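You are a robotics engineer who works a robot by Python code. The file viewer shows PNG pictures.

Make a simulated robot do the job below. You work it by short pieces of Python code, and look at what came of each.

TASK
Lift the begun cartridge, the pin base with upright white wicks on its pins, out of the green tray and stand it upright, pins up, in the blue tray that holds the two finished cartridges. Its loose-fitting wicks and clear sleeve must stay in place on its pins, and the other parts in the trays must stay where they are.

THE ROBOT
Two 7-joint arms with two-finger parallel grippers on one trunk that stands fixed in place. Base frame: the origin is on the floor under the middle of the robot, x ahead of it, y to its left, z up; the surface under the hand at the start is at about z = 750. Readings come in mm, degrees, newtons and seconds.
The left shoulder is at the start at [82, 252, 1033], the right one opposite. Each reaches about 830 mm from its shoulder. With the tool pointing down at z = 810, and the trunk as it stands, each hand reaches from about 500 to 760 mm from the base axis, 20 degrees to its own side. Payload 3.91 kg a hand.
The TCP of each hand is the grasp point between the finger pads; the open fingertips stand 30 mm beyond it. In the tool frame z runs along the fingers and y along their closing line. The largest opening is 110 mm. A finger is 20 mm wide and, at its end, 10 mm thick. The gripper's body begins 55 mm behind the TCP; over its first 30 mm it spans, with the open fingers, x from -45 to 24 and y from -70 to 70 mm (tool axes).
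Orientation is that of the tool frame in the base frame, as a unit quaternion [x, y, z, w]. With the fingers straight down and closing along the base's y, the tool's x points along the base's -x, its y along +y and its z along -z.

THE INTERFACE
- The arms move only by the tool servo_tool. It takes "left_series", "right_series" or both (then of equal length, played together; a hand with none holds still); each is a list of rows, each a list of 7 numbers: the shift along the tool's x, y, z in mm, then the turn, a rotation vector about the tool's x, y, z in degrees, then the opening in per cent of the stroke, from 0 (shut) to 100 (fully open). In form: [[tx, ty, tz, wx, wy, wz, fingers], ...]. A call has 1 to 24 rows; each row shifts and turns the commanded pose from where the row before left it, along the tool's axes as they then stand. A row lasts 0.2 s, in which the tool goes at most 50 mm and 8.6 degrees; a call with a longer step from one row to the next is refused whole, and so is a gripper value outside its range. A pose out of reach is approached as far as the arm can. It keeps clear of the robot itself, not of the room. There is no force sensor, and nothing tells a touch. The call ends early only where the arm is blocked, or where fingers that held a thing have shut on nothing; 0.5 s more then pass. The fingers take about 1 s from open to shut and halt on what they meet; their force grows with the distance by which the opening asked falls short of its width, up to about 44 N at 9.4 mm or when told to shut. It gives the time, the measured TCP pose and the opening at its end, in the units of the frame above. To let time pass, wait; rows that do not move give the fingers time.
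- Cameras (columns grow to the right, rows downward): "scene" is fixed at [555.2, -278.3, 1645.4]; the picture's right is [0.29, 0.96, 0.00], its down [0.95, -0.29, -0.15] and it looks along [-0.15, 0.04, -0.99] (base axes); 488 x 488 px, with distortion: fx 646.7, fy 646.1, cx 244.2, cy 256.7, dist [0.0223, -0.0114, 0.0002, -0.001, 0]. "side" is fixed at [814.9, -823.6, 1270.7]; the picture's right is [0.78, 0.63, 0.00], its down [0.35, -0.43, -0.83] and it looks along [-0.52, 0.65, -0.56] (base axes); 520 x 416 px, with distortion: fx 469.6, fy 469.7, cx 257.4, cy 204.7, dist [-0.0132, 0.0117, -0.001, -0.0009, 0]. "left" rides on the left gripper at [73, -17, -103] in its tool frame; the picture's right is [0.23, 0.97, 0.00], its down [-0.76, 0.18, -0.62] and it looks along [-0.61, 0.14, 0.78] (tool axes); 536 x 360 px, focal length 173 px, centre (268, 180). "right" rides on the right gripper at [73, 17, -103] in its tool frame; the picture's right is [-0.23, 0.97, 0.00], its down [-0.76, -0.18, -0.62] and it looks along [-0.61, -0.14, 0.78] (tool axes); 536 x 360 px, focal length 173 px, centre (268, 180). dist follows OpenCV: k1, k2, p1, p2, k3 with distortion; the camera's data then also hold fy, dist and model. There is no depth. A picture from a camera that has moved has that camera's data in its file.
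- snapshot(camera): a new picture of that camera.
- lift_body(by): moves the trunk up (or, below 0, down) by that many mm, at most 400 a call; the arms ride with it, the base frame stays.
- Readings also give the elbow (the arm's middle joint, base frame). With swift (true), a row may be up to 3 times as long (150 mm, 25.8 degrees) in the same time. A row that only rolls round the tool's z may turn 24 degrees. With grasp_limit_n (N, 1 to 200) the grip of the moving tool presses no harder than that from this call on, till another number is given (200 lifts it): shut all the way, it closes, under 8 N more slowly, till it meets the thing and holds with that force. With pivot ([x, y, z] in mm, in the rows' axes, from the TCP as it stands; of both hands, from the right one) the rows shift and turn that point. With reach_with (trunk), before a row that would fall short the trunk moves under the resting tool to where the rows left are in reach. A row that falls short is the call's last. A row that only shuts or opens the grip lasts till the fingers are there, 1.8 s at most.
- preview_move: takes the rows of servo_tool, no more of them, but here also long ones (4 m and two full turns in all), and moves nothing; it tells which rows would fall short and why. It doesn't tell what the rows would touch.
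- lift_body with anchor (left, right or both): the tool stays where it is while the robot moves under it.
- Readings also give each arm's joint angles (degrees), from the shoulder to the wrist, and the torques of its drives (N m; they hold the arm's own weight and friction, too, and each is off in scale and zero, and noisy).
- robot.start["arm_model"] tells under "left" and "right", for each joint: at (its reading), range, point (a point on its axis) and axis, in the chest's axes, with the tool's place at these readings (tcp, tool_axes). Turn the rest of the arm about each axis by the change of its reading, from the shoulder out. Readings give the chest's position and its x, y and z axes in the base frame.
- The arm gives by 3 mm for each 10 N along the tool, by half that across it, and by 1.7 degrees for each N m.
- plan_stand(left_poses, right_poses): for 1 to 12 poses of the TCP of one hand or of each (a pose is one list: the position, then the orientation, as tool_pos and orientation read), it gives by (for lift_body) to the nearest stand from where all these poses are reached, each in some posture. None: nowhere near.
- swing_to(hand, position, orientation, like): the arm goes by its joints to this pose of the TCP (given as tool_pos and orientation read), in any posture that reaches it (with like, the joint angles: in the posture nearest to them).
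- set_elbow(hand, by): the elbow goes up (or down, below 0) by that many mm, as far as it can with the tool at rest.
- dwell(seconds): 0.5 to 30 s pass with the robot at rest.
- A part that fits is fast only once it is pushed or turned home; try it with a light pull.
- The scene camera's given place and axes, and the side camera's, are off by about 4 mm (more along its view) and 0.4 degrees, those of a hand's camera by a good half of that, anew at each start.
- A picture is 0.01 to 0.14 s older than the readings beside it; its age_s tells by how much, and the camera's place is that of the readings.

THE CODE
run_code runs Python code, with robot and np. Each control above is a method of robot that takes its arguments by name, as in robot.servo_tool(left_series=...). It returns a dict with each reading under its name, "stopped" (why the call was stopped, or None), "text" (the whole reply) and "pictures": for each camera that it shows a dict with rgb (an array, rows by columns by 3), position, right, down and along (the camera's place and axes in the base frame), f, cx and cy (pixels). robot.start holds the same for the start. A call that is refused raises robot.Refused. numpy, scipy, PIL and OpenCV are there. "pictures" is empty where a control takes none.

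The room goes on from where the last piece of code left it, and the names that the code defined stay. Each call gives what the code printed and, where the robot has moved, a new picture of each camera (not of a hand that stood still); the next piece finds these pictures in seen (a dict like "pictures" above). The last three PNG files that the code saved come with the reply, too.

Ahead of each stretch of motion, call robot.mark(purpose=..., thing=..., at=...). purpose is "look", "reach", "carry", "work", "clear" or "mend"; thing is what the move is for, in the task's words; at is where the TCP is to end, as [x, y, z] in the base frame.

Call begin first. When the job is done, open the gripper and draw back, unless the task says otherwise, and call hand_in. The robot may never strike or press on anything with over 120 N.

Request:
begin()

```text
The code runs in /workdir/runs/start0.
clock: 0.0
left_tool_pos: [425.5, -77.5, 1050.6]
left_orientation: [0.0, 1.0, 0.0, 0.0]
left_grip_width: 110.0
left_joint angles: [134.6, -4.1, -64.8, 83.2, 98.6, -115.2, 91.7]
left_joint torques: [16.34, 2.0, 7.52, 0.27, -0.2, 0.1, 0.35]
left_elbow: [404.7, 202.1, 1104.5]
right_tool_pos: [368.8, -484.7, 1041.6]
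right_orientation: [0.001, 1.0, 0.0, 0.001]
right_grip_width: 110.3
right_joint angles: [37.6, 99.6, 24.7, 109.3, 109.8, -112.8, 25.2]
right_joint torques: [5.9, 16.64, 5.8, -3.15, -0.07, 0.01, 0.05]
right_elbow: [107.3, -576.3, 1102.7]
trunk travel left (down, up): [-294.0, 221.0]
chest position: [65.5, -0.7, 1044.2]
chest axes: [[0.8295, 0.0, -0.5585], [0.0, 1.0, 0.0], [0.5585, 0.0, 0.8295]]
at 0 s; pictures: scene, right, left, side
```

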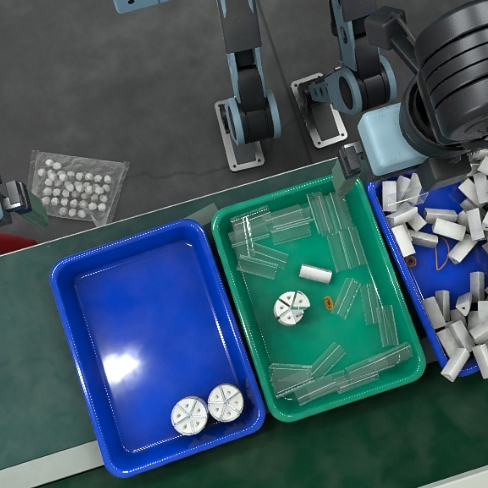

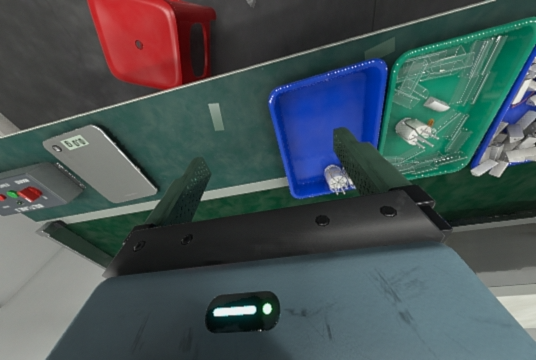

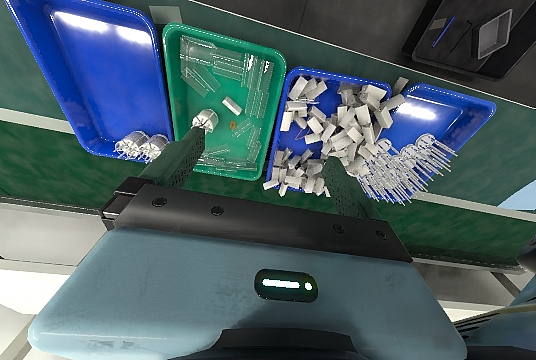

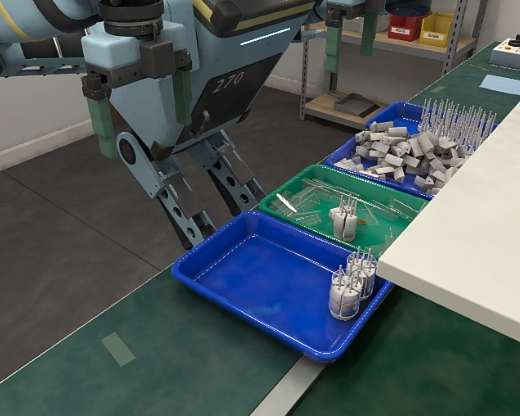

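```python
from PIL import Image
import cv2
S=robot.start
print(S.keys())
print(S['arm_model'])
P=S['pictures']
for k,v in P.items():
    print(k,{a:b for a,b in v.items() if a!='rgb'})
def crop(p,x0,y0,x1,y1,s,name):
    im=Image.fromarray(np.asarray(p['rgb']).astype(np.uint8)).crop((x0,y0,x1,y1)).resize(((x1-x0)*s,(y1-y0)*s),Image.BICUBIC)
    im.save(name)
crop(P['scene'],250,250,350,350,10,'a.png')
crop(P['side'],310,175,390,255,12,'b.png')
crop(P['side'],310,235,390,330,10,'c.png')
```

```text
dict_keys(['stopped', 'text', 'clock', 'left_tool_pos', 'left_orientation', 'left_grip_width', 'left_joint angles', 'left_joint torques', 'left_elbow', 'right_tool_pos', 'right_orientation', 'right_grip_width', 'right_joint angles', 'right_joint torques', 'right_elbow', 'trunk travel left (down, up)', 'chest position', 'chest axes', 'pictures', 'arm_model'])
{'left': {'at': [134.6, -4.08, -64.82, 83.24, 98.63, -115.17, 91.68], 'range': [[-66.0, 170.0], [-23.0, 147.0], [-147.0, 147.0], [2.0, 144.0], [-164.0, 164.0], [-115.0, 115.0], [-172.0, 172.0]], 'point': [[20.0, 182.0, 0.0], [20.0, 252.0, 0.0], [90.9, 244.9, 69.9], [246.0, 201.2, 240.8], [243.0, 113.4, 294.0], [189.0, -75.6, 364.7], [219.7, -75.6, 319.1]], 'axis': [[0.0, -1.0, 0.0], [-0.7021, 0.0, 0.712], [-0.7102, 0.0712, -0.7004], [0.6139, -0.4244, -0.6656], [0.2585, 0.9048, -0.3384], [-0.8295, 0.0284, -0.5578], [-0.558, -0.0002, 0.8298]], 'slides': [False, False, False, False, False, False, False], 'tcp': [295.0, -75.6, 207.1], 'tool_axes': [[-0.8298, -0.0009, -0.558], [-0.0009, 1.0, -0.0004], [0.558, 0.0002, -0.8298]]}, 'right': {'at': [37.59, 99.62, 24.74, 109.33, 109.81, -112.8, 25.24], 'range': [[-66.0, 170.0], [-23.0, 147.0], [-147.0, 147.0], [2.0, 144.0], [-164.0, 164.0], [-115.0, 115.0], [-172.0, 172.0]], 'point':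 [[20.0, -182.0, 0.0], [20.0, -252.0, 0.0], [9.8, -350.4, 13.2], [0.1, -578.0, 70.5], [48.6, -566.7, 160.4], [147.9, -484.7, 324.9], [178.7, -484.7, 279.3]], 'axis': [[0.0, -1.0, 0.0], [-0.7924, 0.0, -0.61], [-0.1019, -0.9859, 0.1324], [-0.8778, 0.1518, 0.4543], [0.4754, 0.3923, 0.7874], [0.3527, -0.905, 0.2379], [0.5587, -0.0003, -0.8294]], 'slides': [False, False, False, False, False, False, False], 'tcp': [254.1, -484.8, 167.3], 'tool_axes': [[-0.8294, 0.001, -0.5587], [0.001, 1.0, 0.0003], [0.5587, -0.0003, -0.8294]]}}
scene {'position': array([ 555.2, -278.3, 1645.4]), 'right': array([0.2895, 0.9572, 0.    ]), 'down': array([ 0.9458, -0.2861, -0.1534]), 'along': array([-0.1469,  0.0444, -0.9882]), 'f': 646.7, 'cx': 244.2, 'cy': 256.7, 'fy': 646.1, 'dist': array([ 0.0223, -0.0114,  0.0002, -0.001 ,  0.    ]), 'model': 'radial', 'age_s': 0.107}
right {'position': array([ 296.2, -467. , 1144.4]), 'right': array([ 0.2286,  0.9735, -0.0015]), 'down': array([ 0.7612, -0.1778,  0.6236]), 'along': array([ 0.6068, -0.1437, -0.7817]), 'f': 172.7, 'cx': 268.0, 'cy': 180.0, 'age_s': 0.124}
left {'position': array([ 353.3,  -91.9, 1154.1]), 'right': array([-2.279e-01,  9.737e-01, -1.000e-04]), 'down': array([0.7616, 0.1783, 0.623 ]), 'along': array([ 0.6066,  0.1419, -0.7822]), 'f': 172.7, 'cx': 268.0, 'cy': 180.0, 'age_s': 0.107}
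side {'position': array([ 814.9, -823.6, 1270.7]), 'right': array([0.7795, 0.6264, 0.    ]), 'down': array([ 0.3479, -0.433 , -0.8315]), 'along': array([-0.5209,  0.6482, -0.5555]), 'f': 469.6, 'cx': 257.4, 'cy': 204.7, 'fy': 469.7, 'dist': array([-0.0132,  0.0117, -0.001 , -0.0009,  0.    ]), 'model': 'radial', 'age_s': 0.124}
at 0 s; pictures: a.png, b.png, c.png
```

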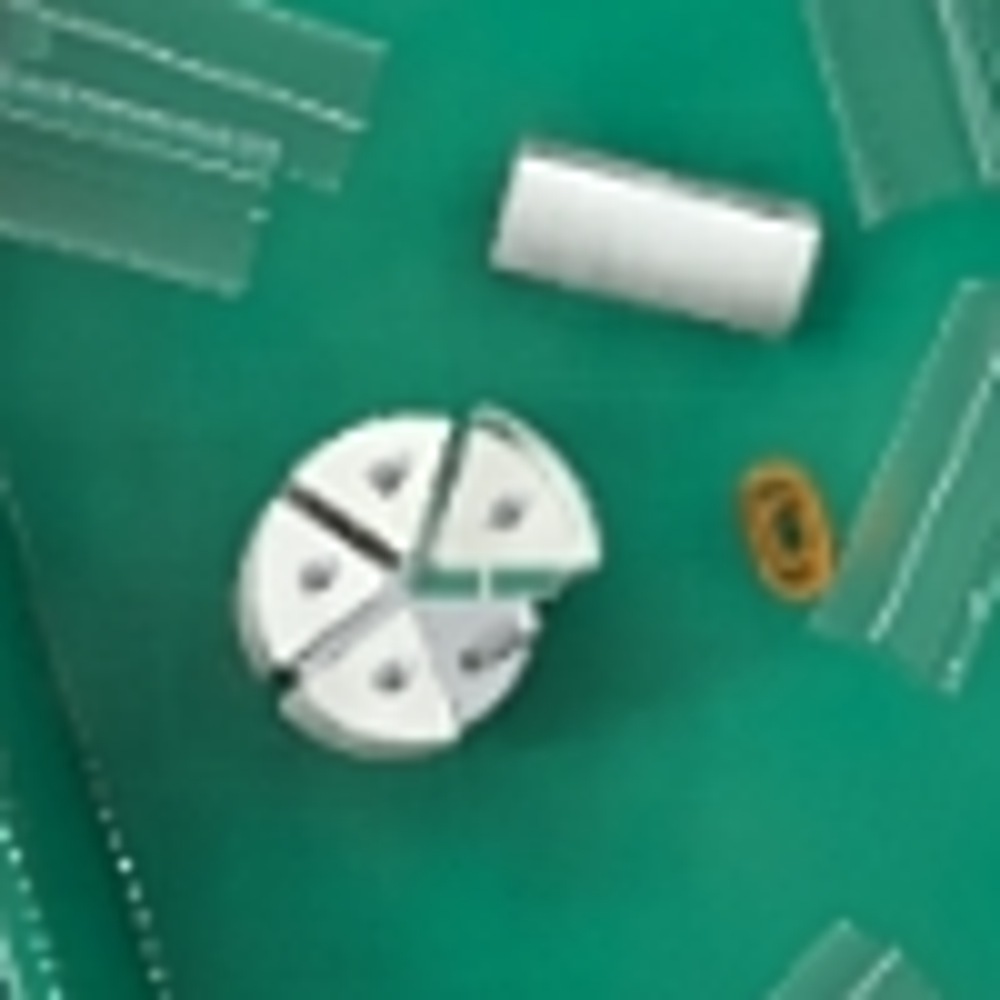

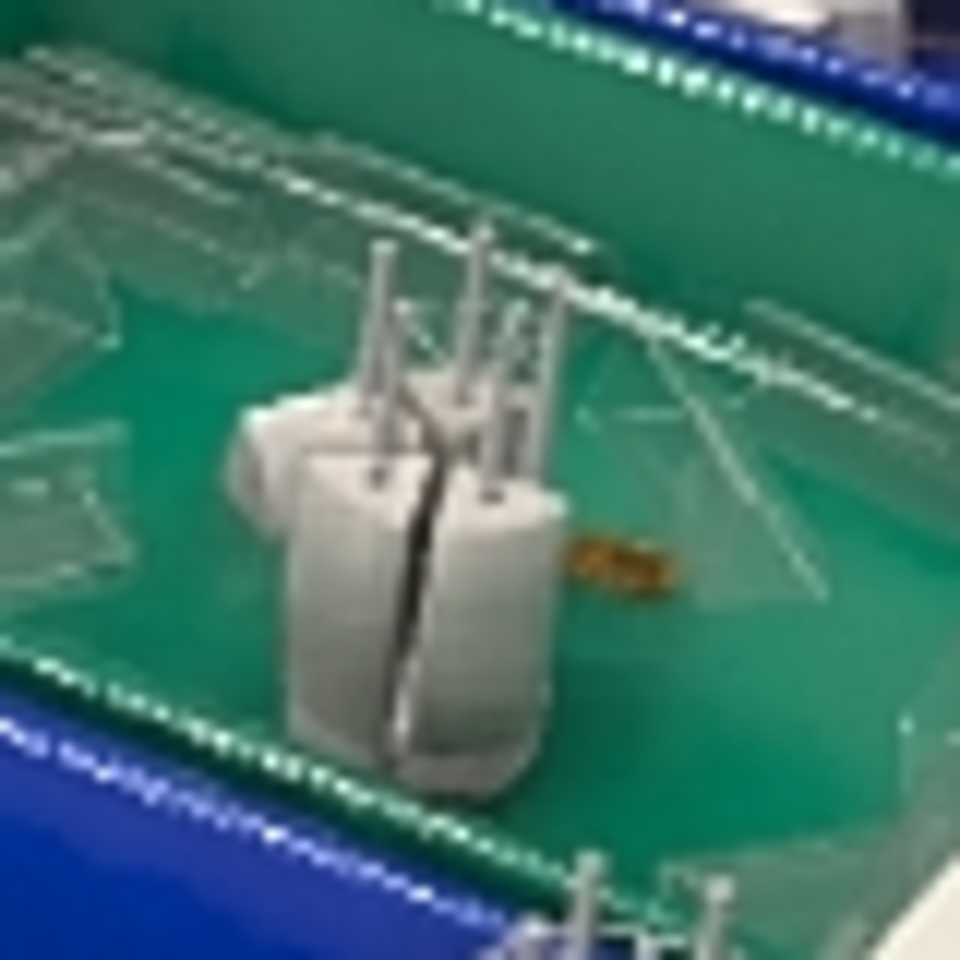

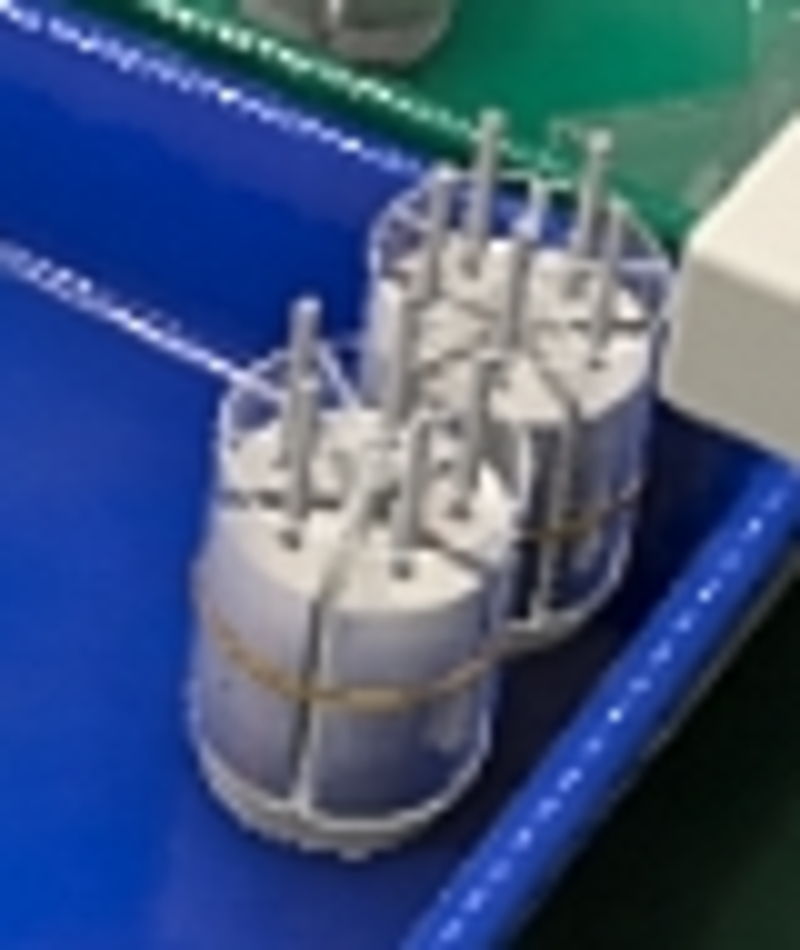

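```python
def ray(p,u,v):
    fx=p['f'];fy=p.get('fy',fx)
    K=np.array([[fx,0,p['cx']],[0,fy,p['cy']],[0,0,1]])
    d=np.asarray(p.get('dist',np.zeros(5)),float)
    n=cv2.undistortPoints(np.array([[[u,v]]],float),K,d)[0,0]
    r=n[0]*np.array(p['right'])+n[1]*np.array(p['down'])+np.array(p['along'])
    return np.array(p['position'],float),r/np.linalg.norm(r)
def onz(p,u,v,z):
    o,r=ray(p,u,v);return o+r*(z-o[2])/r[2]
def proj(p,X):
    X=np.atleast_2d(np.array(X,float))-np.array(p['position'])
    c=np.stack([X@np.array(p['right']),X@np.array(p['down']),X@np.array(p['along'])],1)
    fx=p['f'];fy=p.get('fy',fx)
    K=np.array([[fx,0,p['cx']],[0,fy,p['cy']],[0,0,1]])
    d=np.asarray(p.get('dist',np.zeros(5)),float)
    return cv2.projectPoints(c,np.zeros(3),np.zeros(3),K,d)[0][:,0]
def tri(obs):
    A=np.zeros((3,3));b=np.zeros(3);R=[]
    for p,u,v in obs:
        o,r=ray(p,u,v);M=np.eye(3)-np.outer(r,r);A+=M;b+=M@o;R.append((o,M))
    X=np.linalg.solve(A,b)
    return X.round(1),[round(float(np.linalg.norm(M@(X-o))),1) for o,M in R]
sc,sd=P['scene'],P['side']
def a(x,y): return (sc,250+x/10-.5,250+y/10-.5)
def b(x,y): return (sd,310+x/12-.5,175+y/12-.5)
print('holes')
print(tri([a(315,575),b(378,478)]))
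print(tri([a(390,680),b(492,495)]))
print(tri([a(385,480),b(365,410)]))
print(tri([a(505,515),b(462,400)]))
print('tips')
print(tri([a(398,470),b(383,245)]))
print(tri([a(515,505),b(482,232)]))
print(tri([a(520,640),b(560,290)]))
crop(P['left'],170,85,260,155,10,'a.png')
crop(P['right'],380,90,460,165,12,'b.png')
crop(P['scene'],30,150,440,488,3,'c.png')
```

```text
holes
(array([ 508.7, -213.3,  804.9]), [1.4, 1.4])
(array([ 524.5, -208.2,  806. ]), [1.3, 1.3])
(array([ 499.4, -201.1,  806.3]), [1.2, 1.2])
(array([ 508.1, -187.4,  804.5]), [1.1, 1.1])
tips
(array([ 500.3, -202.1,  835.7]), [0.7, 0.7])
(array([ 508.9, -189.2,  835. ]), [0.9, 0.9])
(array([ 524.8, -193.8,  833.8]), [0.5, 0.5])
at 0 s; pictures: a.png, b.png, c.png
```

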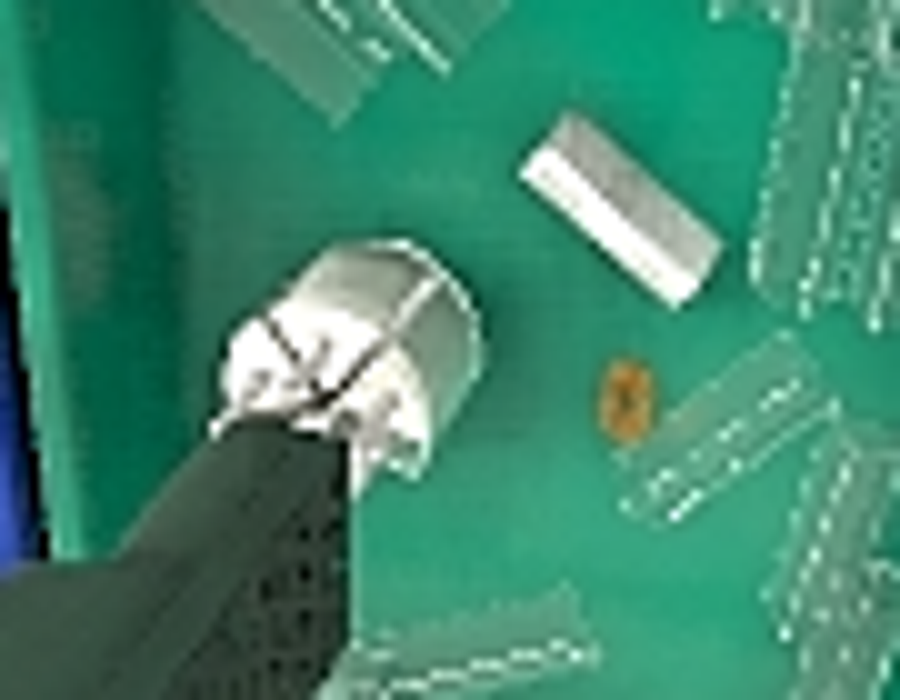

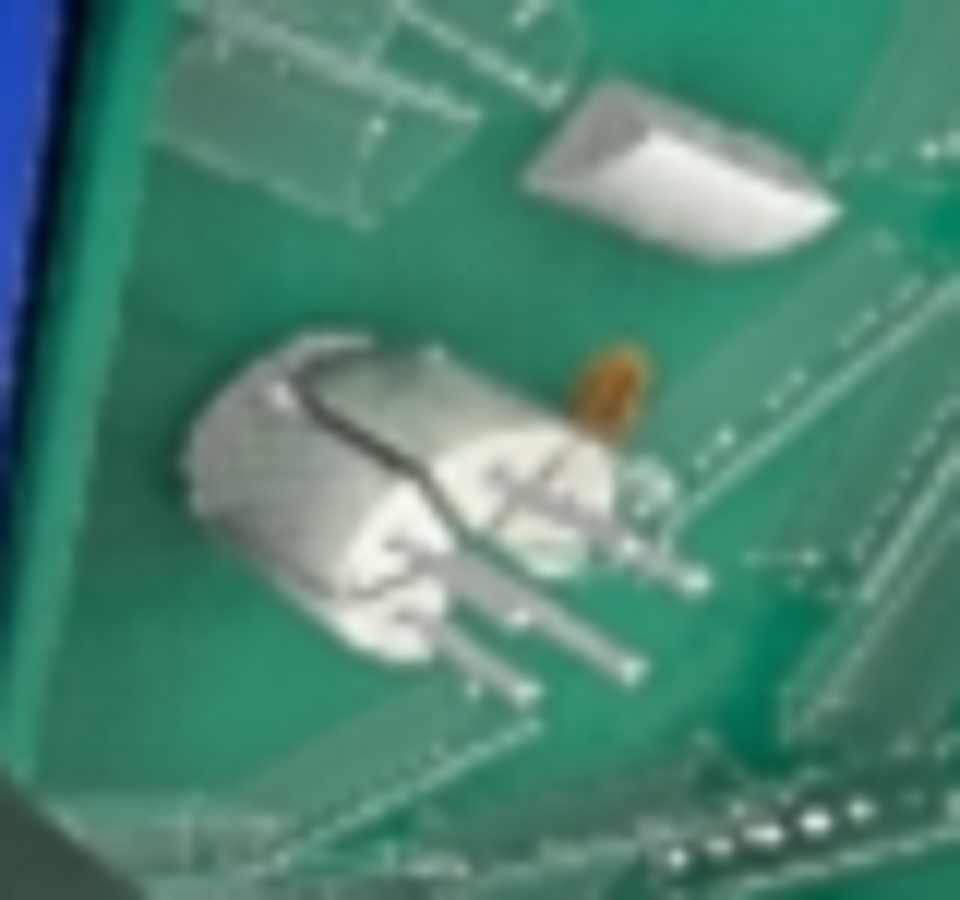

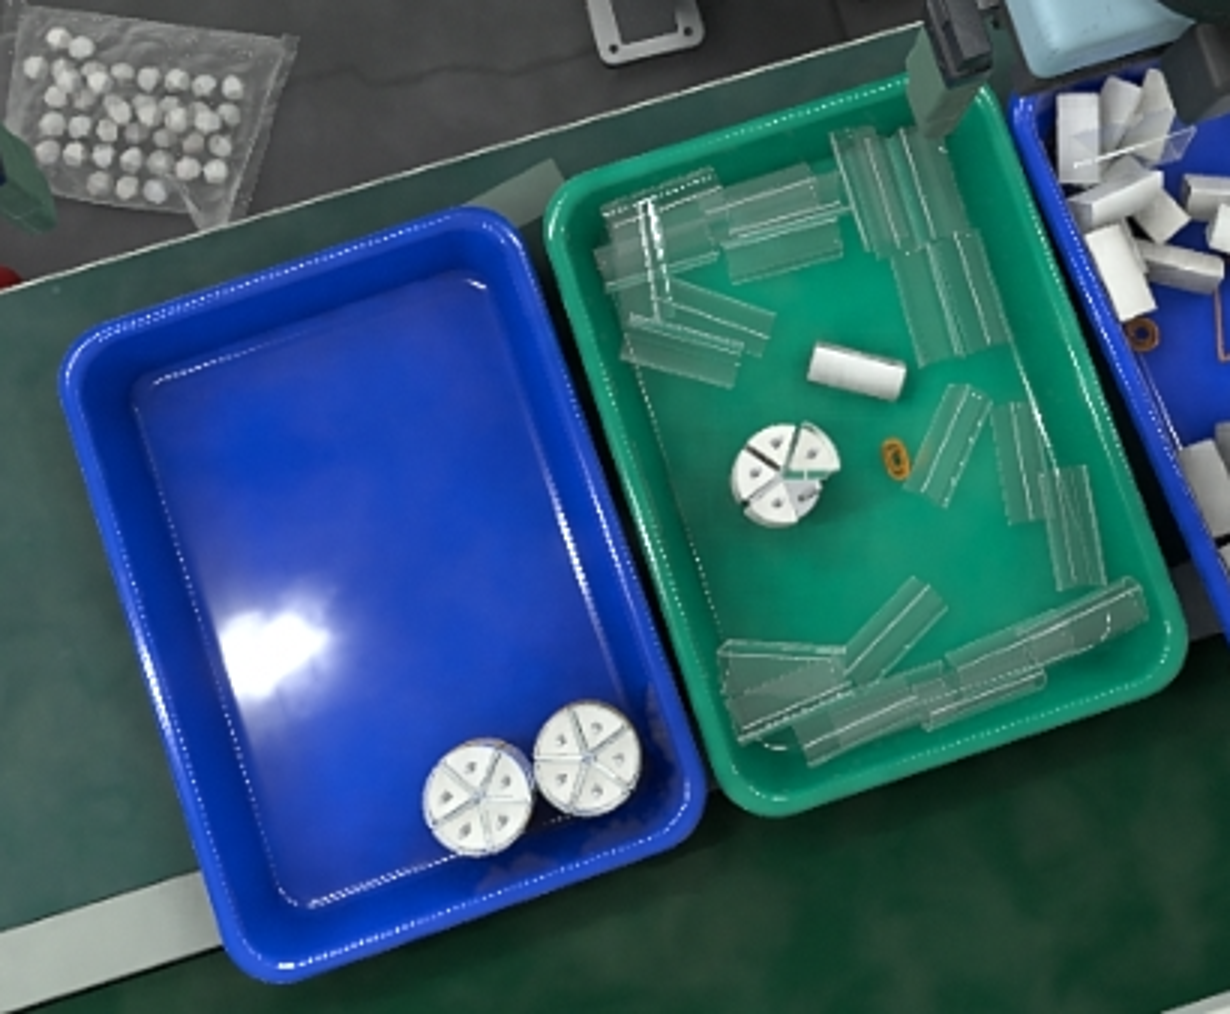

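```python
crop(sc,160,370,260,450,10,'a.png')
crop(sd,60,0,220,180,6,'b.png')
crop(sd,160,150,460,380,4,'c.png')
print(robot.plan_stand(right_poses=[[513,-200,850,0,1,0,0],[513,-200,930,0,1,0,0],[540,-370,850,0,1,0,0]]))
```

```text
{'stopped': None, 'text': 'by: 0.0', 'by': 0.0, 'pictures': {}}
at 0 s; pictures: scene, side, a.png, b.png, c.png
```

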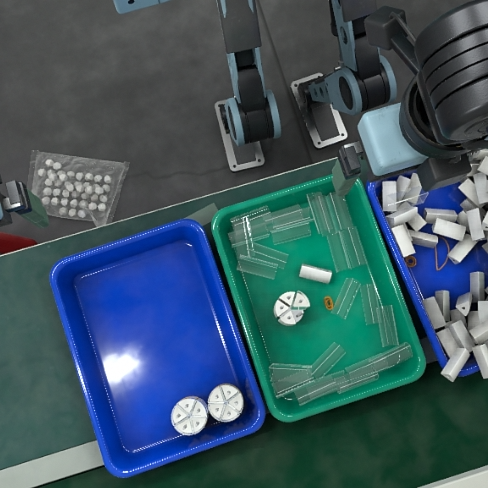

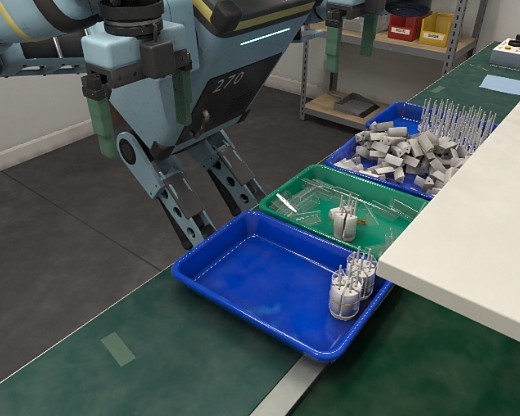

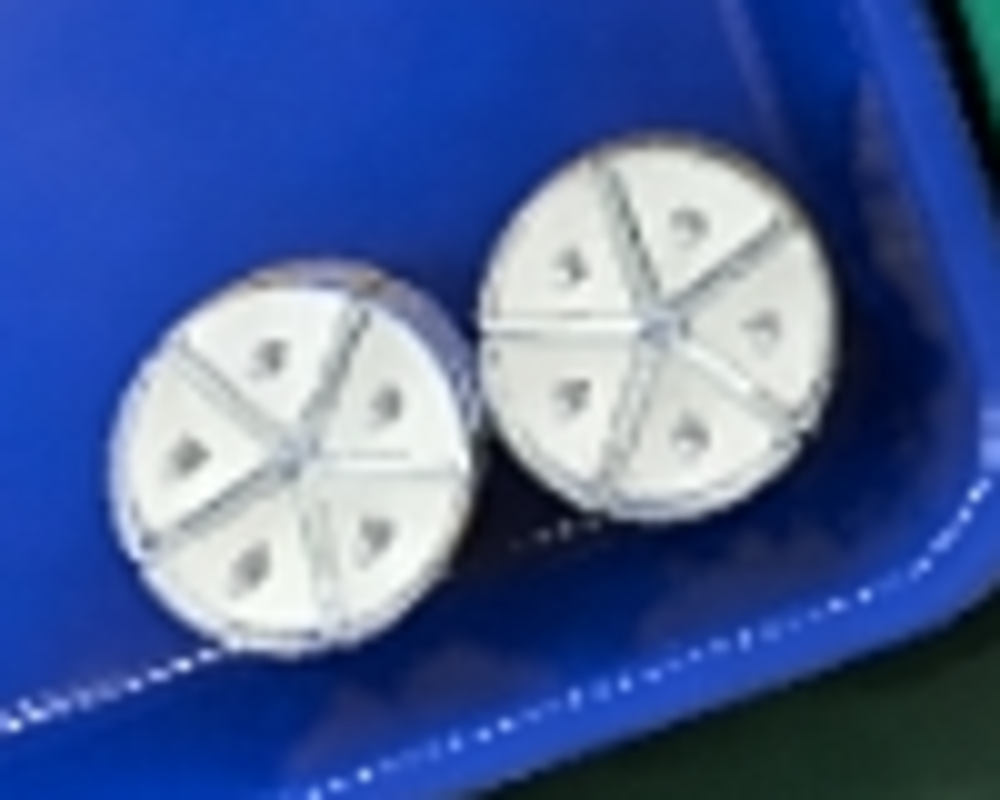

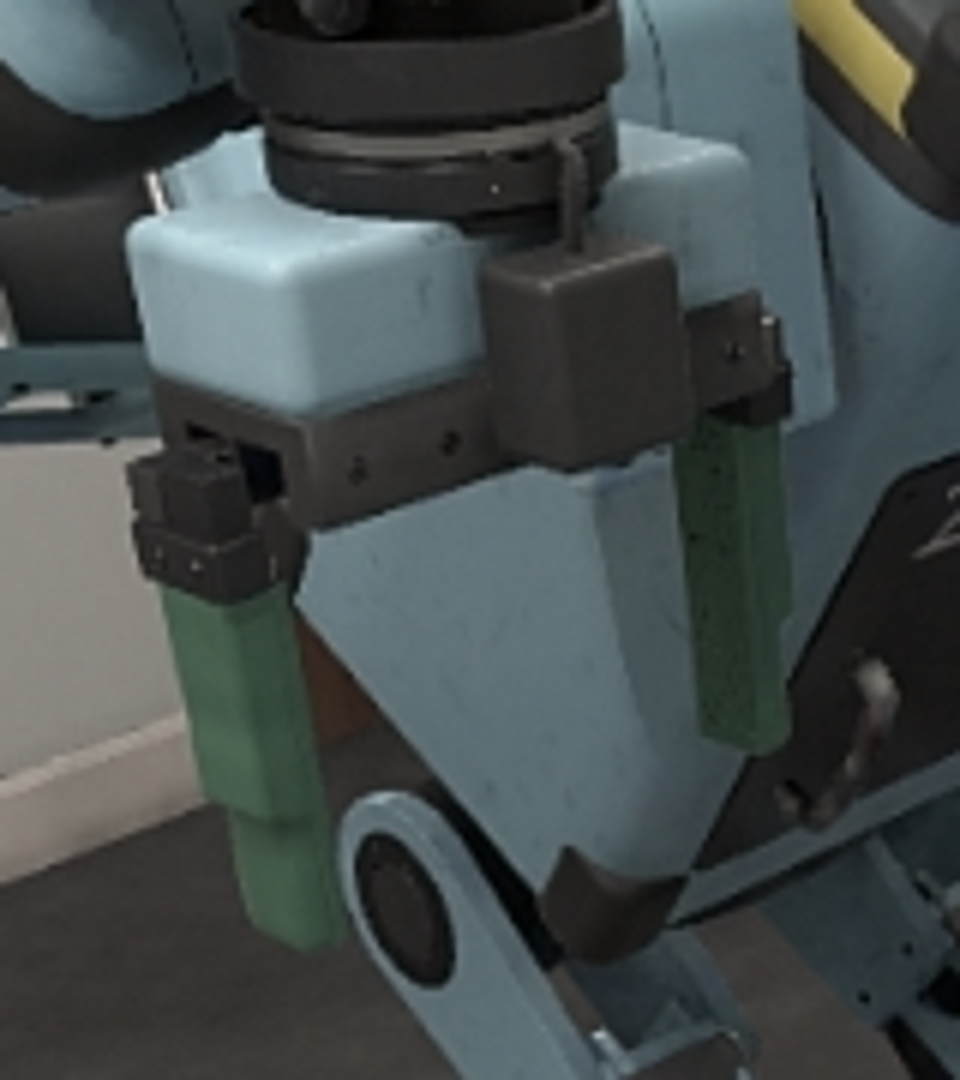

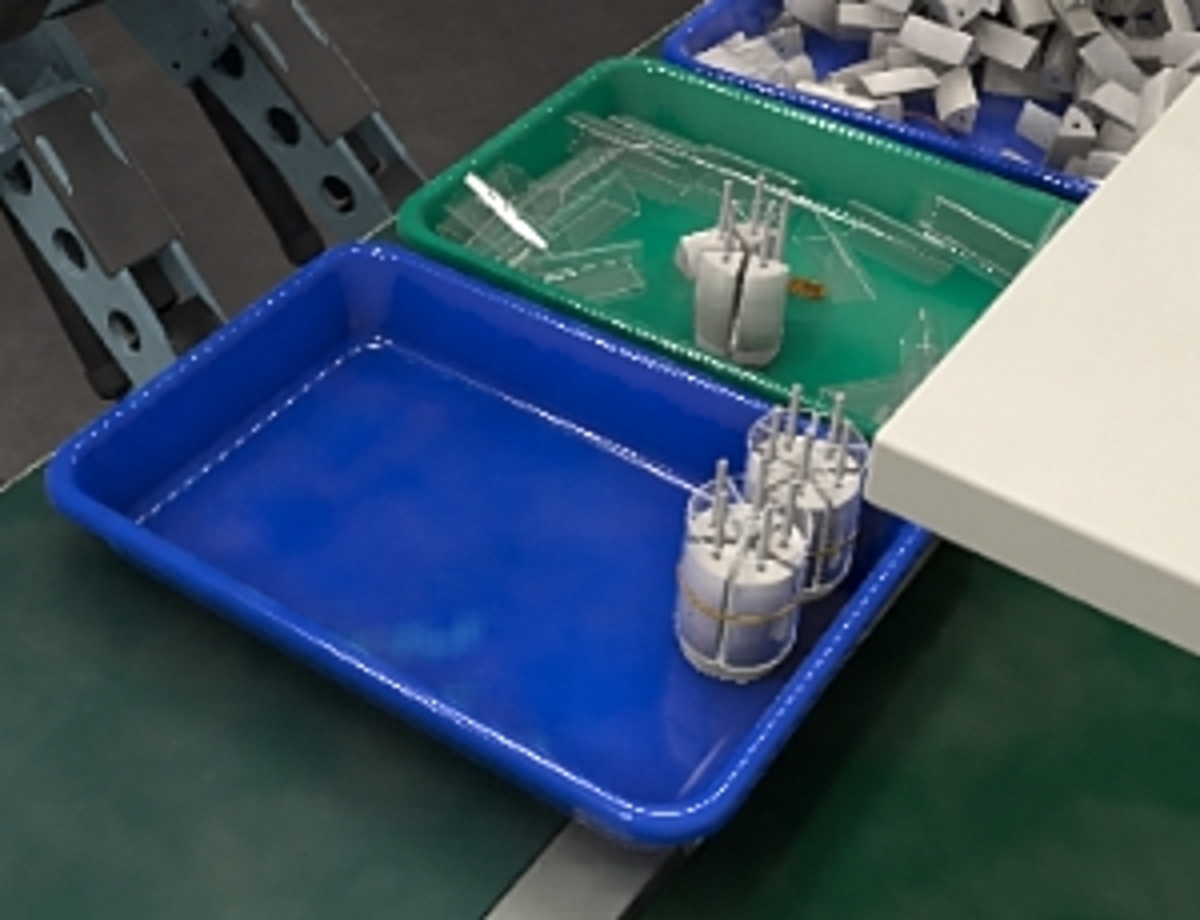

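```python
def a2(x,y): return (sc,160+x/10-.5,370+y/10-.5)
def c2(x,y): return (sd,310+x/10-.5,235+y/10-.5)
print('finished holes')
print(tri([a2(192,452),c2(290,540)]))
print(tri([a2(255,565),c2(403,570)]))
print(tri([a2(375,535),c2(462,510)]))
print(tri([a2(688,432),c2(598,360)]))
# rubber band
print('band',tri([a(787,530),b(622,567)]))
# rim
for z in (785,790,795,800):
    print(z,onz(sc,50,274,z).round(),onz(sd,171.5,270,z).round(),'|',onz(sc,120,476,z).round(),onz(sd,325,360,z).round())
# shelf
for z in (900,950,1000,1050):
    print('shelf',z,onz(sd,379,260,z).round(),onz(sd,519,103,z).round(),onz(sc,420,487,z).round(),onz(sc,487,467,z).round())
def draw(p,box,s,pts,name,lines=[]):
    x0,y0,x1,y1=box
    im=np.array(Image.fromarray(np.asarray(p['rgb']).astype(np.uint8)).crop(box).resize(((x1-x0)*s,(y1-y0)*s),Image.LANCZOS)).copy()
    f=lambda X:((proj(p,X)+.5-[x0,y0])*s).round().astype(np.int32)
    for L,col in lines: cv2.polylines(im,[f(L)],False,col,1,cv2.LINE_AA)
    if len(pts):
        for q in f(pts): cv2.circle(im,(int(q[0]),int(q[1])),3,(255,0,0),-1)
    Image.fromarray(im).save(name)
def circ(c,r,z): 
    t=np.linspace(0,2*np.pi,60);return np.c_[c[0]+r*np.cos(t),c[1]+r*np.sin(t),np.full(60,z)]
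def pins(c,th,z,R=13.7):
    t=np.radians(th+72*np.arange(5));return np.c_[c[0]+R*np.cos(t),c[1]+R*np.sin(t),np.full(5,z)]
def avg(cam,n=8):
    L=[robot.snapshot(camera=cam)['pictures'][cam] for i in range(n)]
    p=dict(L[0]);p['rgb']=np.mean([np.asarray(q['rgb'],float) for q in L],0).round().astype(np.uint8);return p
sd=avg('side');sc=avg('scene');rt0=avg('right');lf0=avg('left')
c=(513.1,-200.5)
pts=np.r_[pins(c,182,835),pins(c,182,805)]
ln=[(circ(c,23.5,z),(255,255,0)) for z in (753,805)]
draw(sd,(320,185,370,250),16,pts,'a.png',ln)
draw(rt0,(385,105,450,160),16,pts,'b.png',ln)
draw(sd,(325,188,365,228),24,[],'c.png')
```

```text
finished holes
(array([ 600.9, -377.6,  807.8]), [1.2, 1.2])
(array([ 616.5, -373.7,  808.5]), [1.2, 1.2])
(array([ 617.3, -358.2,  808.9]), [1.1, 1.1])
(array([ 616.9, -317. ,  808. ]), [1.3, 1.3])
band (array([ 518.6, -145.5,  755.3]), [1.2, 1.2])
785 [ 375. -495.  785.] [ 370. -481.  785.] | [ 652. -473.  785.] [ 644. -476.  785.]
790 [ 376. -494.  790.] [ 374. -485.  790.] | [ 652. -472.  790.] [ 645. -479.  790.]
795 [ 377. -492.  795.] [ 379. -488.  795.] | [ 651. -471.  795.] [ 647. -483.  795.]
800 [ 378. -491.  800.] [ 384. -492.  800.] | [ 651. -470.  800.] [ 649. -487.  800.]
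shelf 900 [ 657. -393.  900.] [657. 256. 900.] [ 746. -134.  900.] [748. -56. 900.]
shelf 950 [ 679. -451.  950.] [678. 111. 950.] [ 734. -143.  950.] [735. -71. 950.]
shelf 1000 [ 700. -509. 1000.] [ 699.  -35. 1000.] [ 721. -153. 1000.] [ 722.  -86. 1000.]
shelf 1050 [ 721. -567. 1050.] [ 721. -181. 1050.] [ 708. -163. 1050.] [ 709. -101. 1050.]
at 0 s; pictures: a.png, b.png, c.png
```

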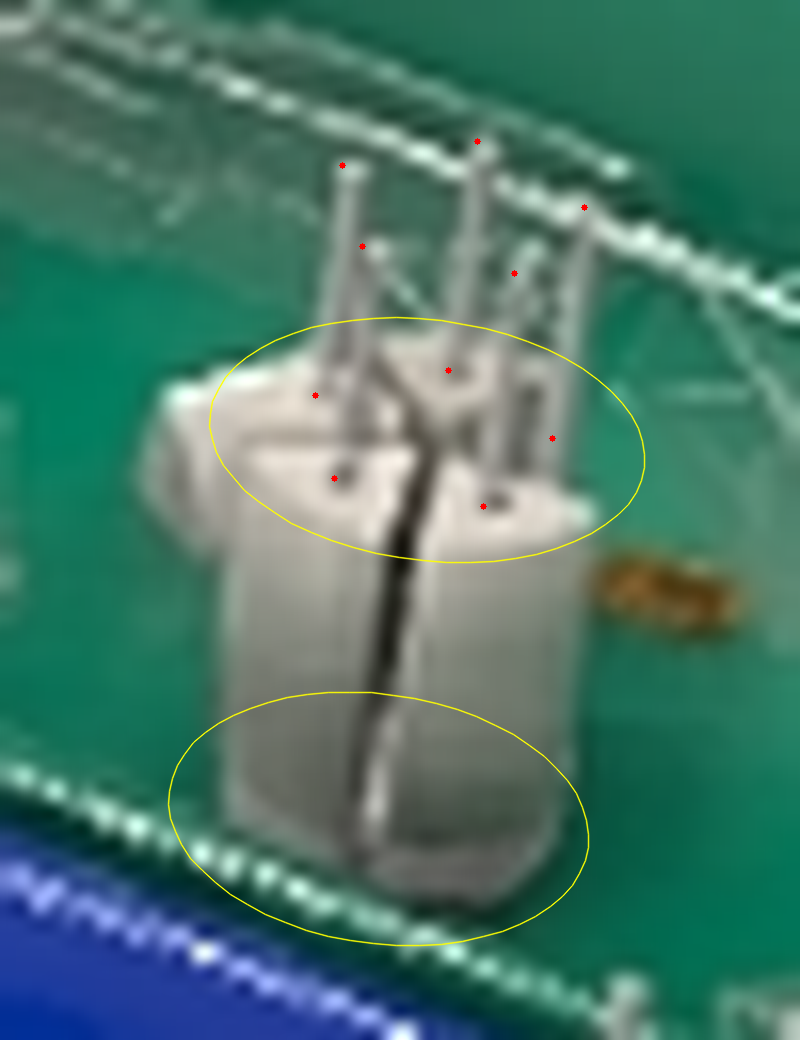

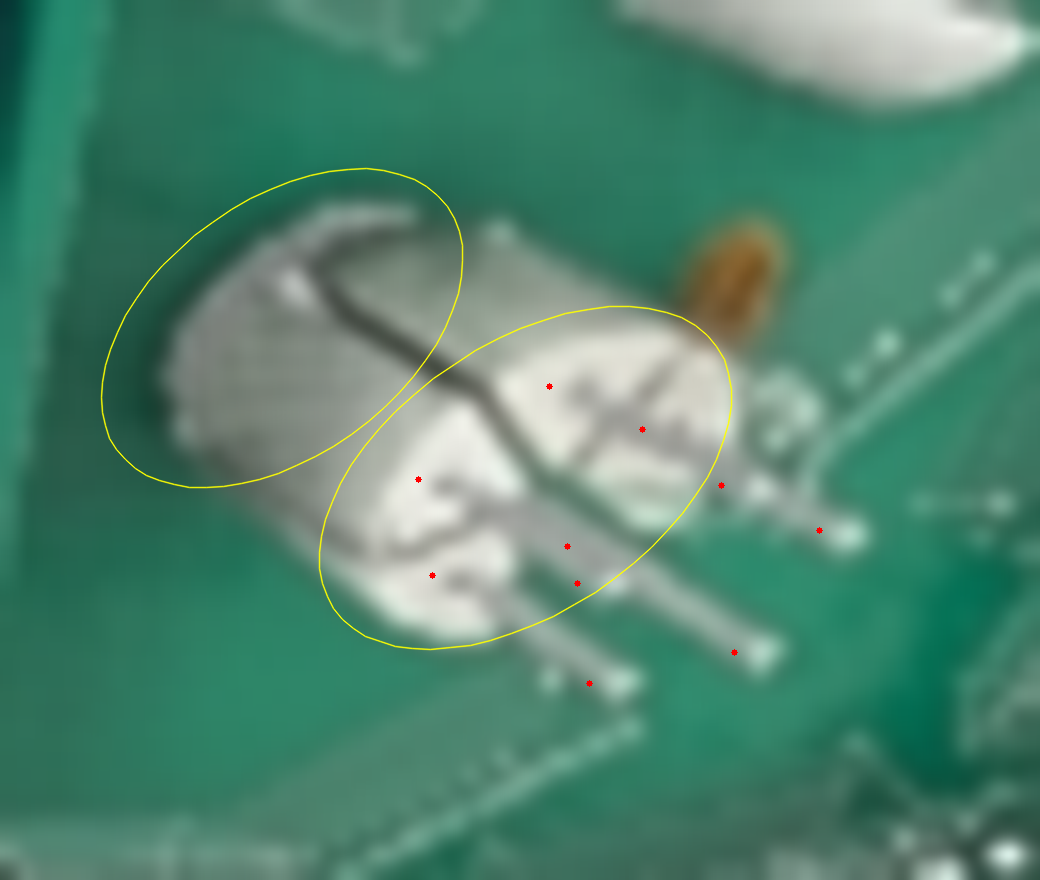

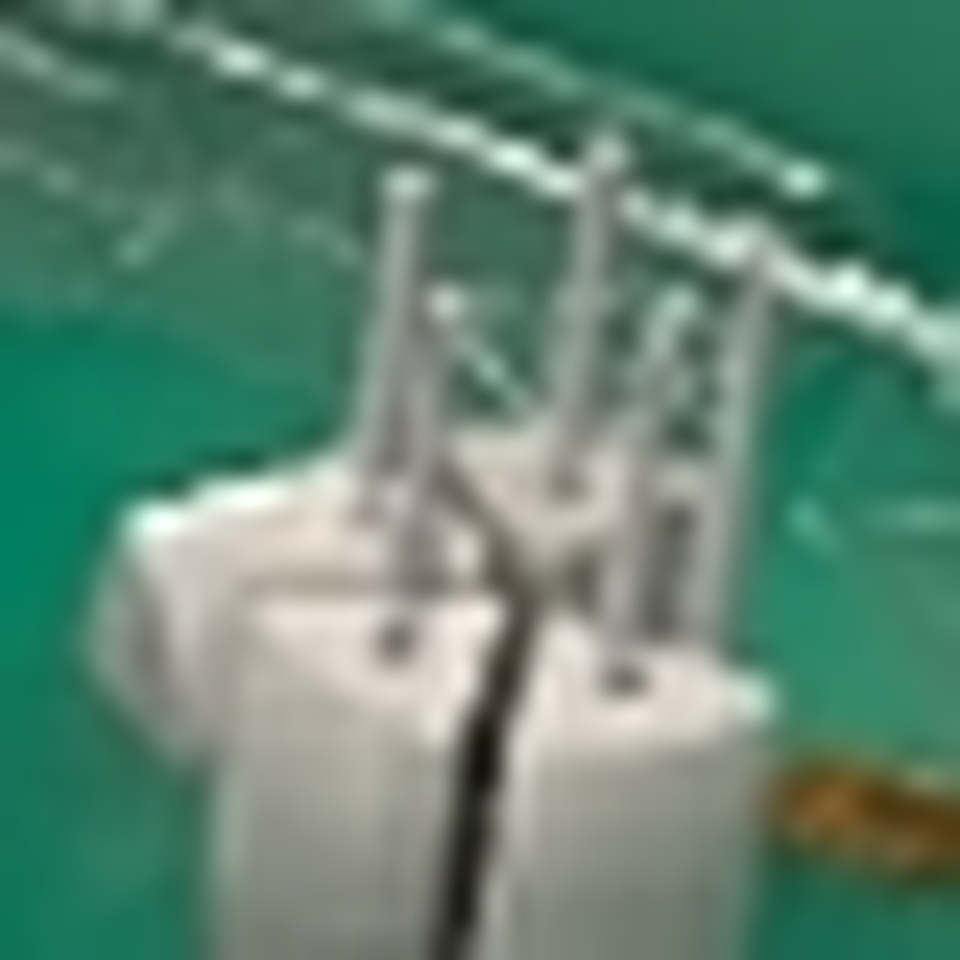

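```python
from scipy.spatial.transform import Rotation as Ro, Slerp
def Rz(yaw): return Ro.from_euler('z',yaw,degrees=True)*Ro.from_quat([0,1,0,0])
def rows_from(p0,R0,way):
    rows=[];p=np.array(p0,float);R=R0
    for q,Q,g in way:
        rows.append([*R.inv().apply(np.array(q)-p),*(R.inv()*Q).as_rotvec(degrees=True),g]);p=np.array(q,float);R=Q
    return [[float(x) for x in r] for r in rows]
sm=lambda t:(lambda u:u*u*(3-2*u))(np.clip(t,0,1))
p0=np.array(S['right_tool_pos']);R0=Ro.from_quat(S['right_orientation'])
p1=np.array([512,-199.5,892]);R1=Rz(92)
sl=Slerp([0,1],Ro.concatenate([R0,R1]))
N=17
def trap(t,a=0.15):
    t=np.clip(t,0,1);v=1/(1-a)
    return v*t*t/(2*a) if t<a else (1-v*(1-t)**2/(2*a) if t>1-a else v*(t-a/2))
way=[(p0+(p1-p0)*sm(i/N),sl(trap(i/13)),100-50*sm(i/10)) for i in range(1,N+1)]
rows=rows_from(p0,R0,way)
print(np.round(rows,1))
print(robot.preview_move(right_series=rows)['text'])
full=rows_from(p0,R0,way+[([512,-200,848],R1,50),([512,-200,912],R1,50),([535,-365,912],R1,50),([535,-365,848],R1,50),([535,-365,960],R1,50)])
print(robot.preview_move(right_series=full)['text'])
```

```text
[[ -1.4   2.8   1.5  -0.    0.   -2.1  98.6]
 [ -4.3   7.9   4.2  -0.    0.   -6.4  94.8]
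 [ -8.1  11.5   6.6  -0.    0.   -8.3  89.2]
 [-12.6  13.4   8.6  -0.    0.   -8.3  82.4]
 [-17.2  13.6  10.3  -0.    0.   -8.3  75. ]
 [-21.3  12.3  11.6  -0.    0.   -8.3  67.6]
 [-24.7   9.8  12.5  -0.    0.   -8.3  60.8]
 [-27.    6.4  13.   -0.    0.   -8.3  55.2]
 [-28.    2.4  13.2  -0.    0.   -8.3  51.4]
 [-27.7  -1.7  13.   -0.    0.   -8.3  50. ]
 [-26.   -5.4  12.5  -0.    0.   -8.3  50. ]
 [-23.1  -8.5  11.5  -0.    0.   -6.4  50. ]
 [-19.6  -9.8  10.3  -0.    0.   -2.1  50. ]
 [-16.1  -8.8   8.6   0.    0.    0.   50. ]
 [-12.4  -6.8   6.6   0.    0.    0.   50. ]
 [ -7.9  -4.3   4.2   0.    0.    0.   50. ]
 [ -2.8  -1.5   1.5   0.    0.    0.   50. ]]
every row is in reach
every row is in reach
at 0 s; pictures: scene, side
```

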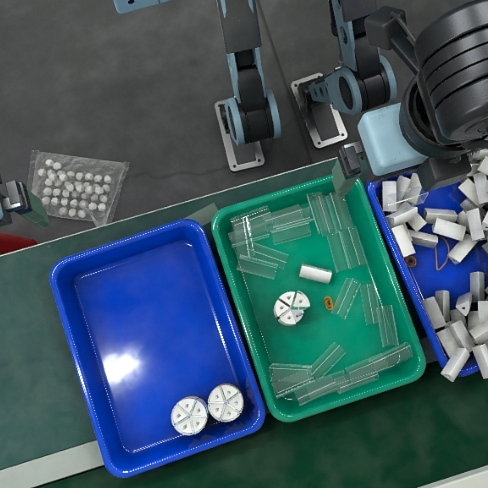

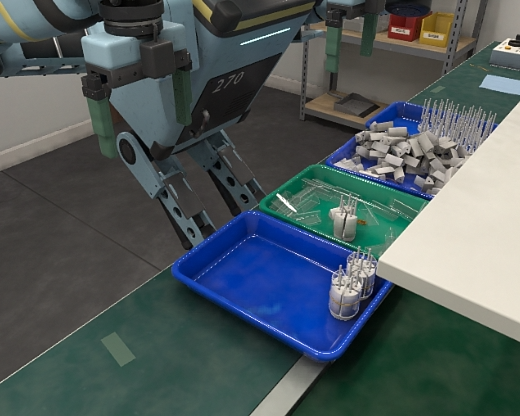

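```python
robot.mark(purpose='reach',thing='begun cartridge',at=[512,-199.5,892])
r=robot.servo_tool(right_series=rows)
print(r['text'])
cmd_p,cmd_R=p1.copy(),R1
rt1=avg('right',4);sd1=avg('side',4);lf1=avg('left',4)
q=proj(rt1,[513,-200,810])[0];print(q)
box=(int(q[0])-50,int(q[1])-40,int(q[0])+50,int(q[1])+60)
print(box)
draw(rt1,box,10,pts,'a.png')
draw(sd1,(310,150,385,250),10,pts,'b.png')
```

```text
clock: 3.8
left_tool_pos: [425.6, -77.7, 1050.7]
left_orientation: [0.001, 1.0, 0.0, 0.0]
left_grip_width: 110.0
left_joint angles: [134.6, -4.1, -64.8, 83.2, 98.6, -115.2, 91.7]
left_joint torques: [15.96, 2.26, 7.4, 1.0, -0.17, 0.12, 0.36]
left_elbow: [404.7, 202.1, 1104.5]
right_tool_pos: [511.7, -199.8, 894.2]
right_orientation: [0.719, -0.695, -0.001, 0.003]
right_grip_width: 55.6
right_joint angles: [-26.1, 141.8, 59.1, 105.4, 110.3, -74.2, -34.1]
right_joint torques: [14.45, 1.56, 6.37, -2.93, -0.15, 0.2, -0.09]
right_elbow: [329.2, -441.8, 1160.1]
right joints allow a turn about the tool's z of: [210.0, -140.0]
trunk travel left (down, up): [-294.0, 221.0]
chest position: [65.6, -0.8, 1044.0]
chest axes: [[0.8294, 0.0001, -0.5586], [0.0, 1.0, 0.0001], [0.5586, -0.0001, 0.8294]]
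[264.69212657 129.65790957]
(214, 89, 314, 189)
at 4 s; pictures: scene, right, side, a.png, b.png
```

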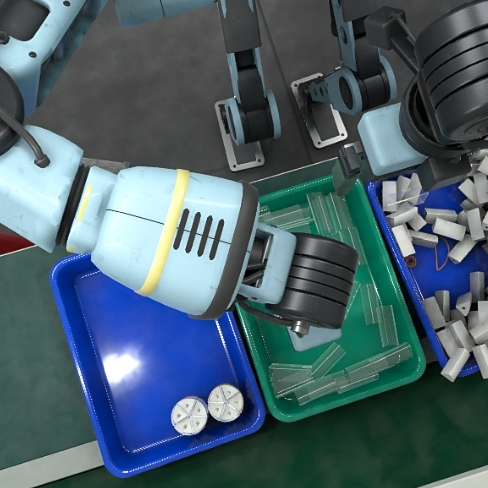

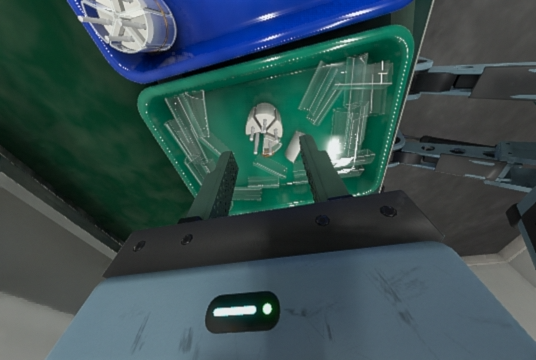

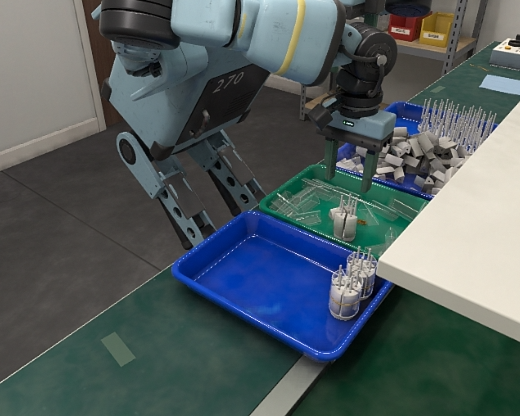

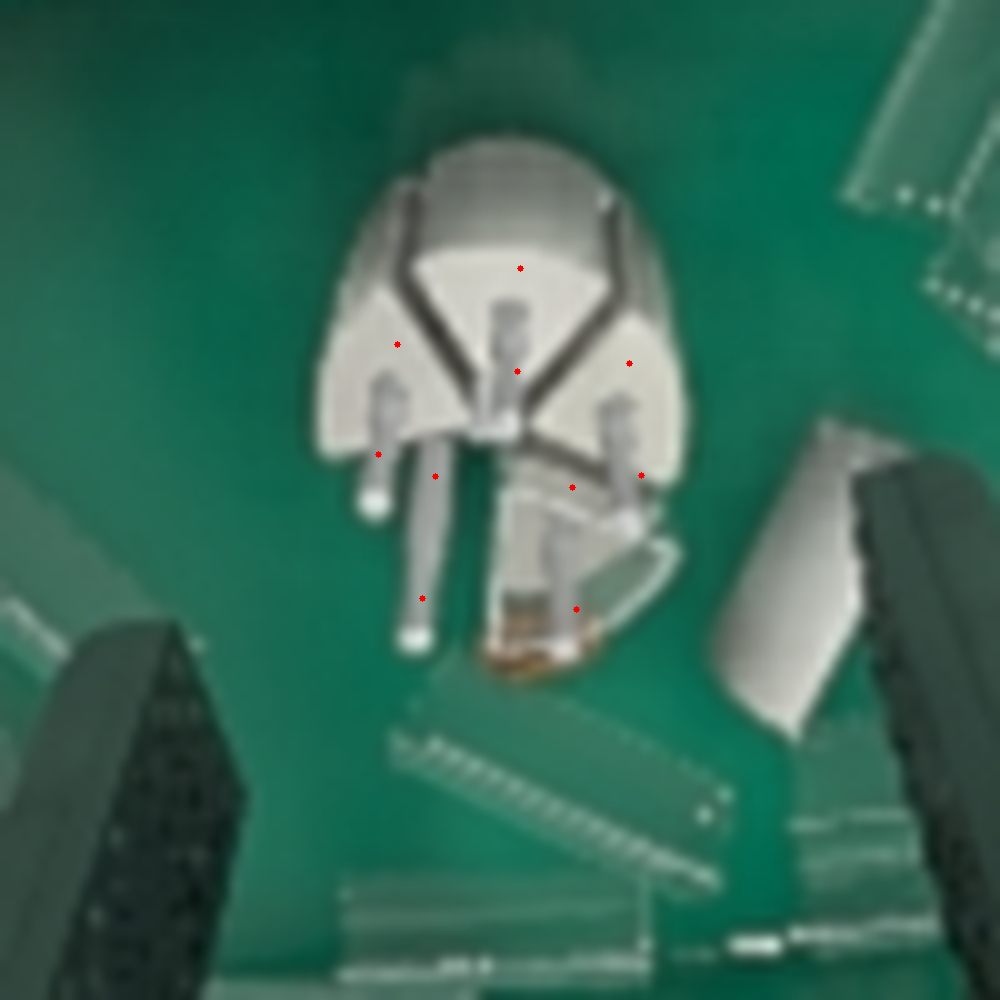

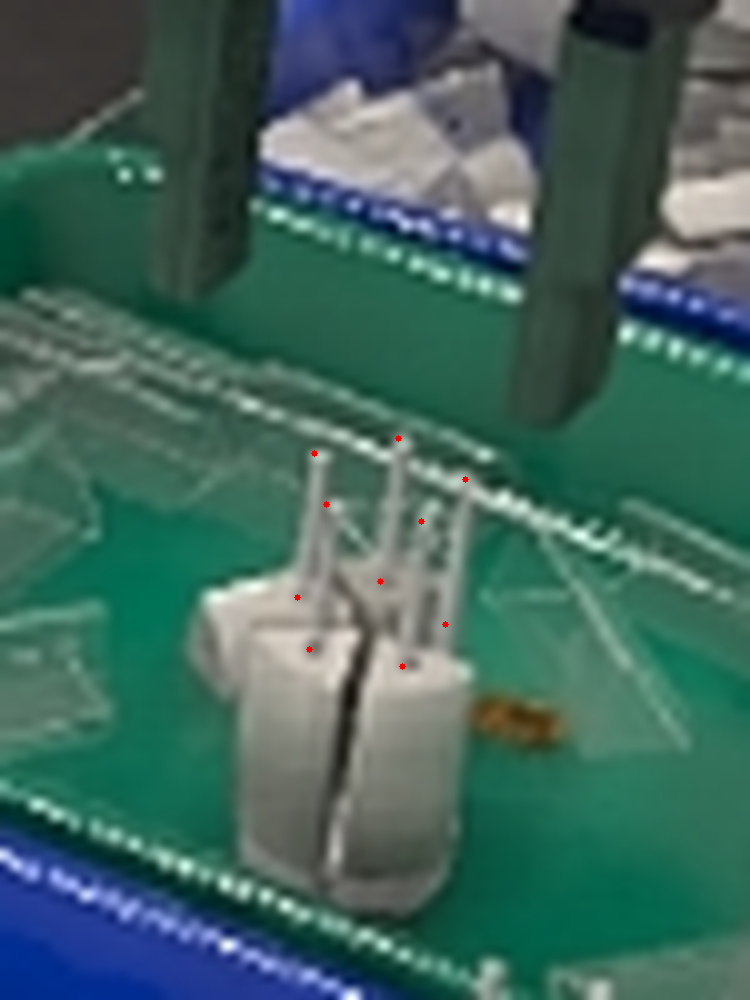

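```python
r1=robot.snapshot(camera='right');print(r1['text'])
T1=(np.array(r['right_tool_pos']),Ro.from_quat(r['right_orientation']))
def fing(T,w):
    L=[]
    for s in (-1,1):
        y0,y1=s*w/2,s*(w/2+10)
        L.append((T[0]+T[1].apply([[10,y0,30],[-10,y0,30],[-10,y1,30],[10,y1,30],[10,y0,30],[10,y0,-30],[-10,y0,-30],[-10,y0,30]]),(255,255,0)))
    return L
print({k:v for k,v in rt1.items() if k!='rgb'})
print(T1[1].inv().apply(rt1['position']-T1[0]))
draw(rt1,(190,110,360,230),7,[],'a.png',fing(T1,55.6))
draw(sd1,(310,150,385,250),10,[],'b.png',fing(T1,55.6))
draw(sd,(70,50,210,170),7,[],'c.png',fing((p0,R0),110.3))
```

```text
taken
{'position': array([ 495.5, -273.5,  996.2]), 'right': array([-0.9813,  0.1925,  0.0036]), 'down': array([0.1532, 0.7695, 0.6201]), 'along': array([ 0.1166,  0.609 , -0.7845]), 'f': 172.7, 'cx': 268.0, 'cy': 180.0, 'age_s': 0.124}
[  73.38602394   19.27272349 -101.69161037]
at 4 s; pictures: a.png, b.png, c.png
```

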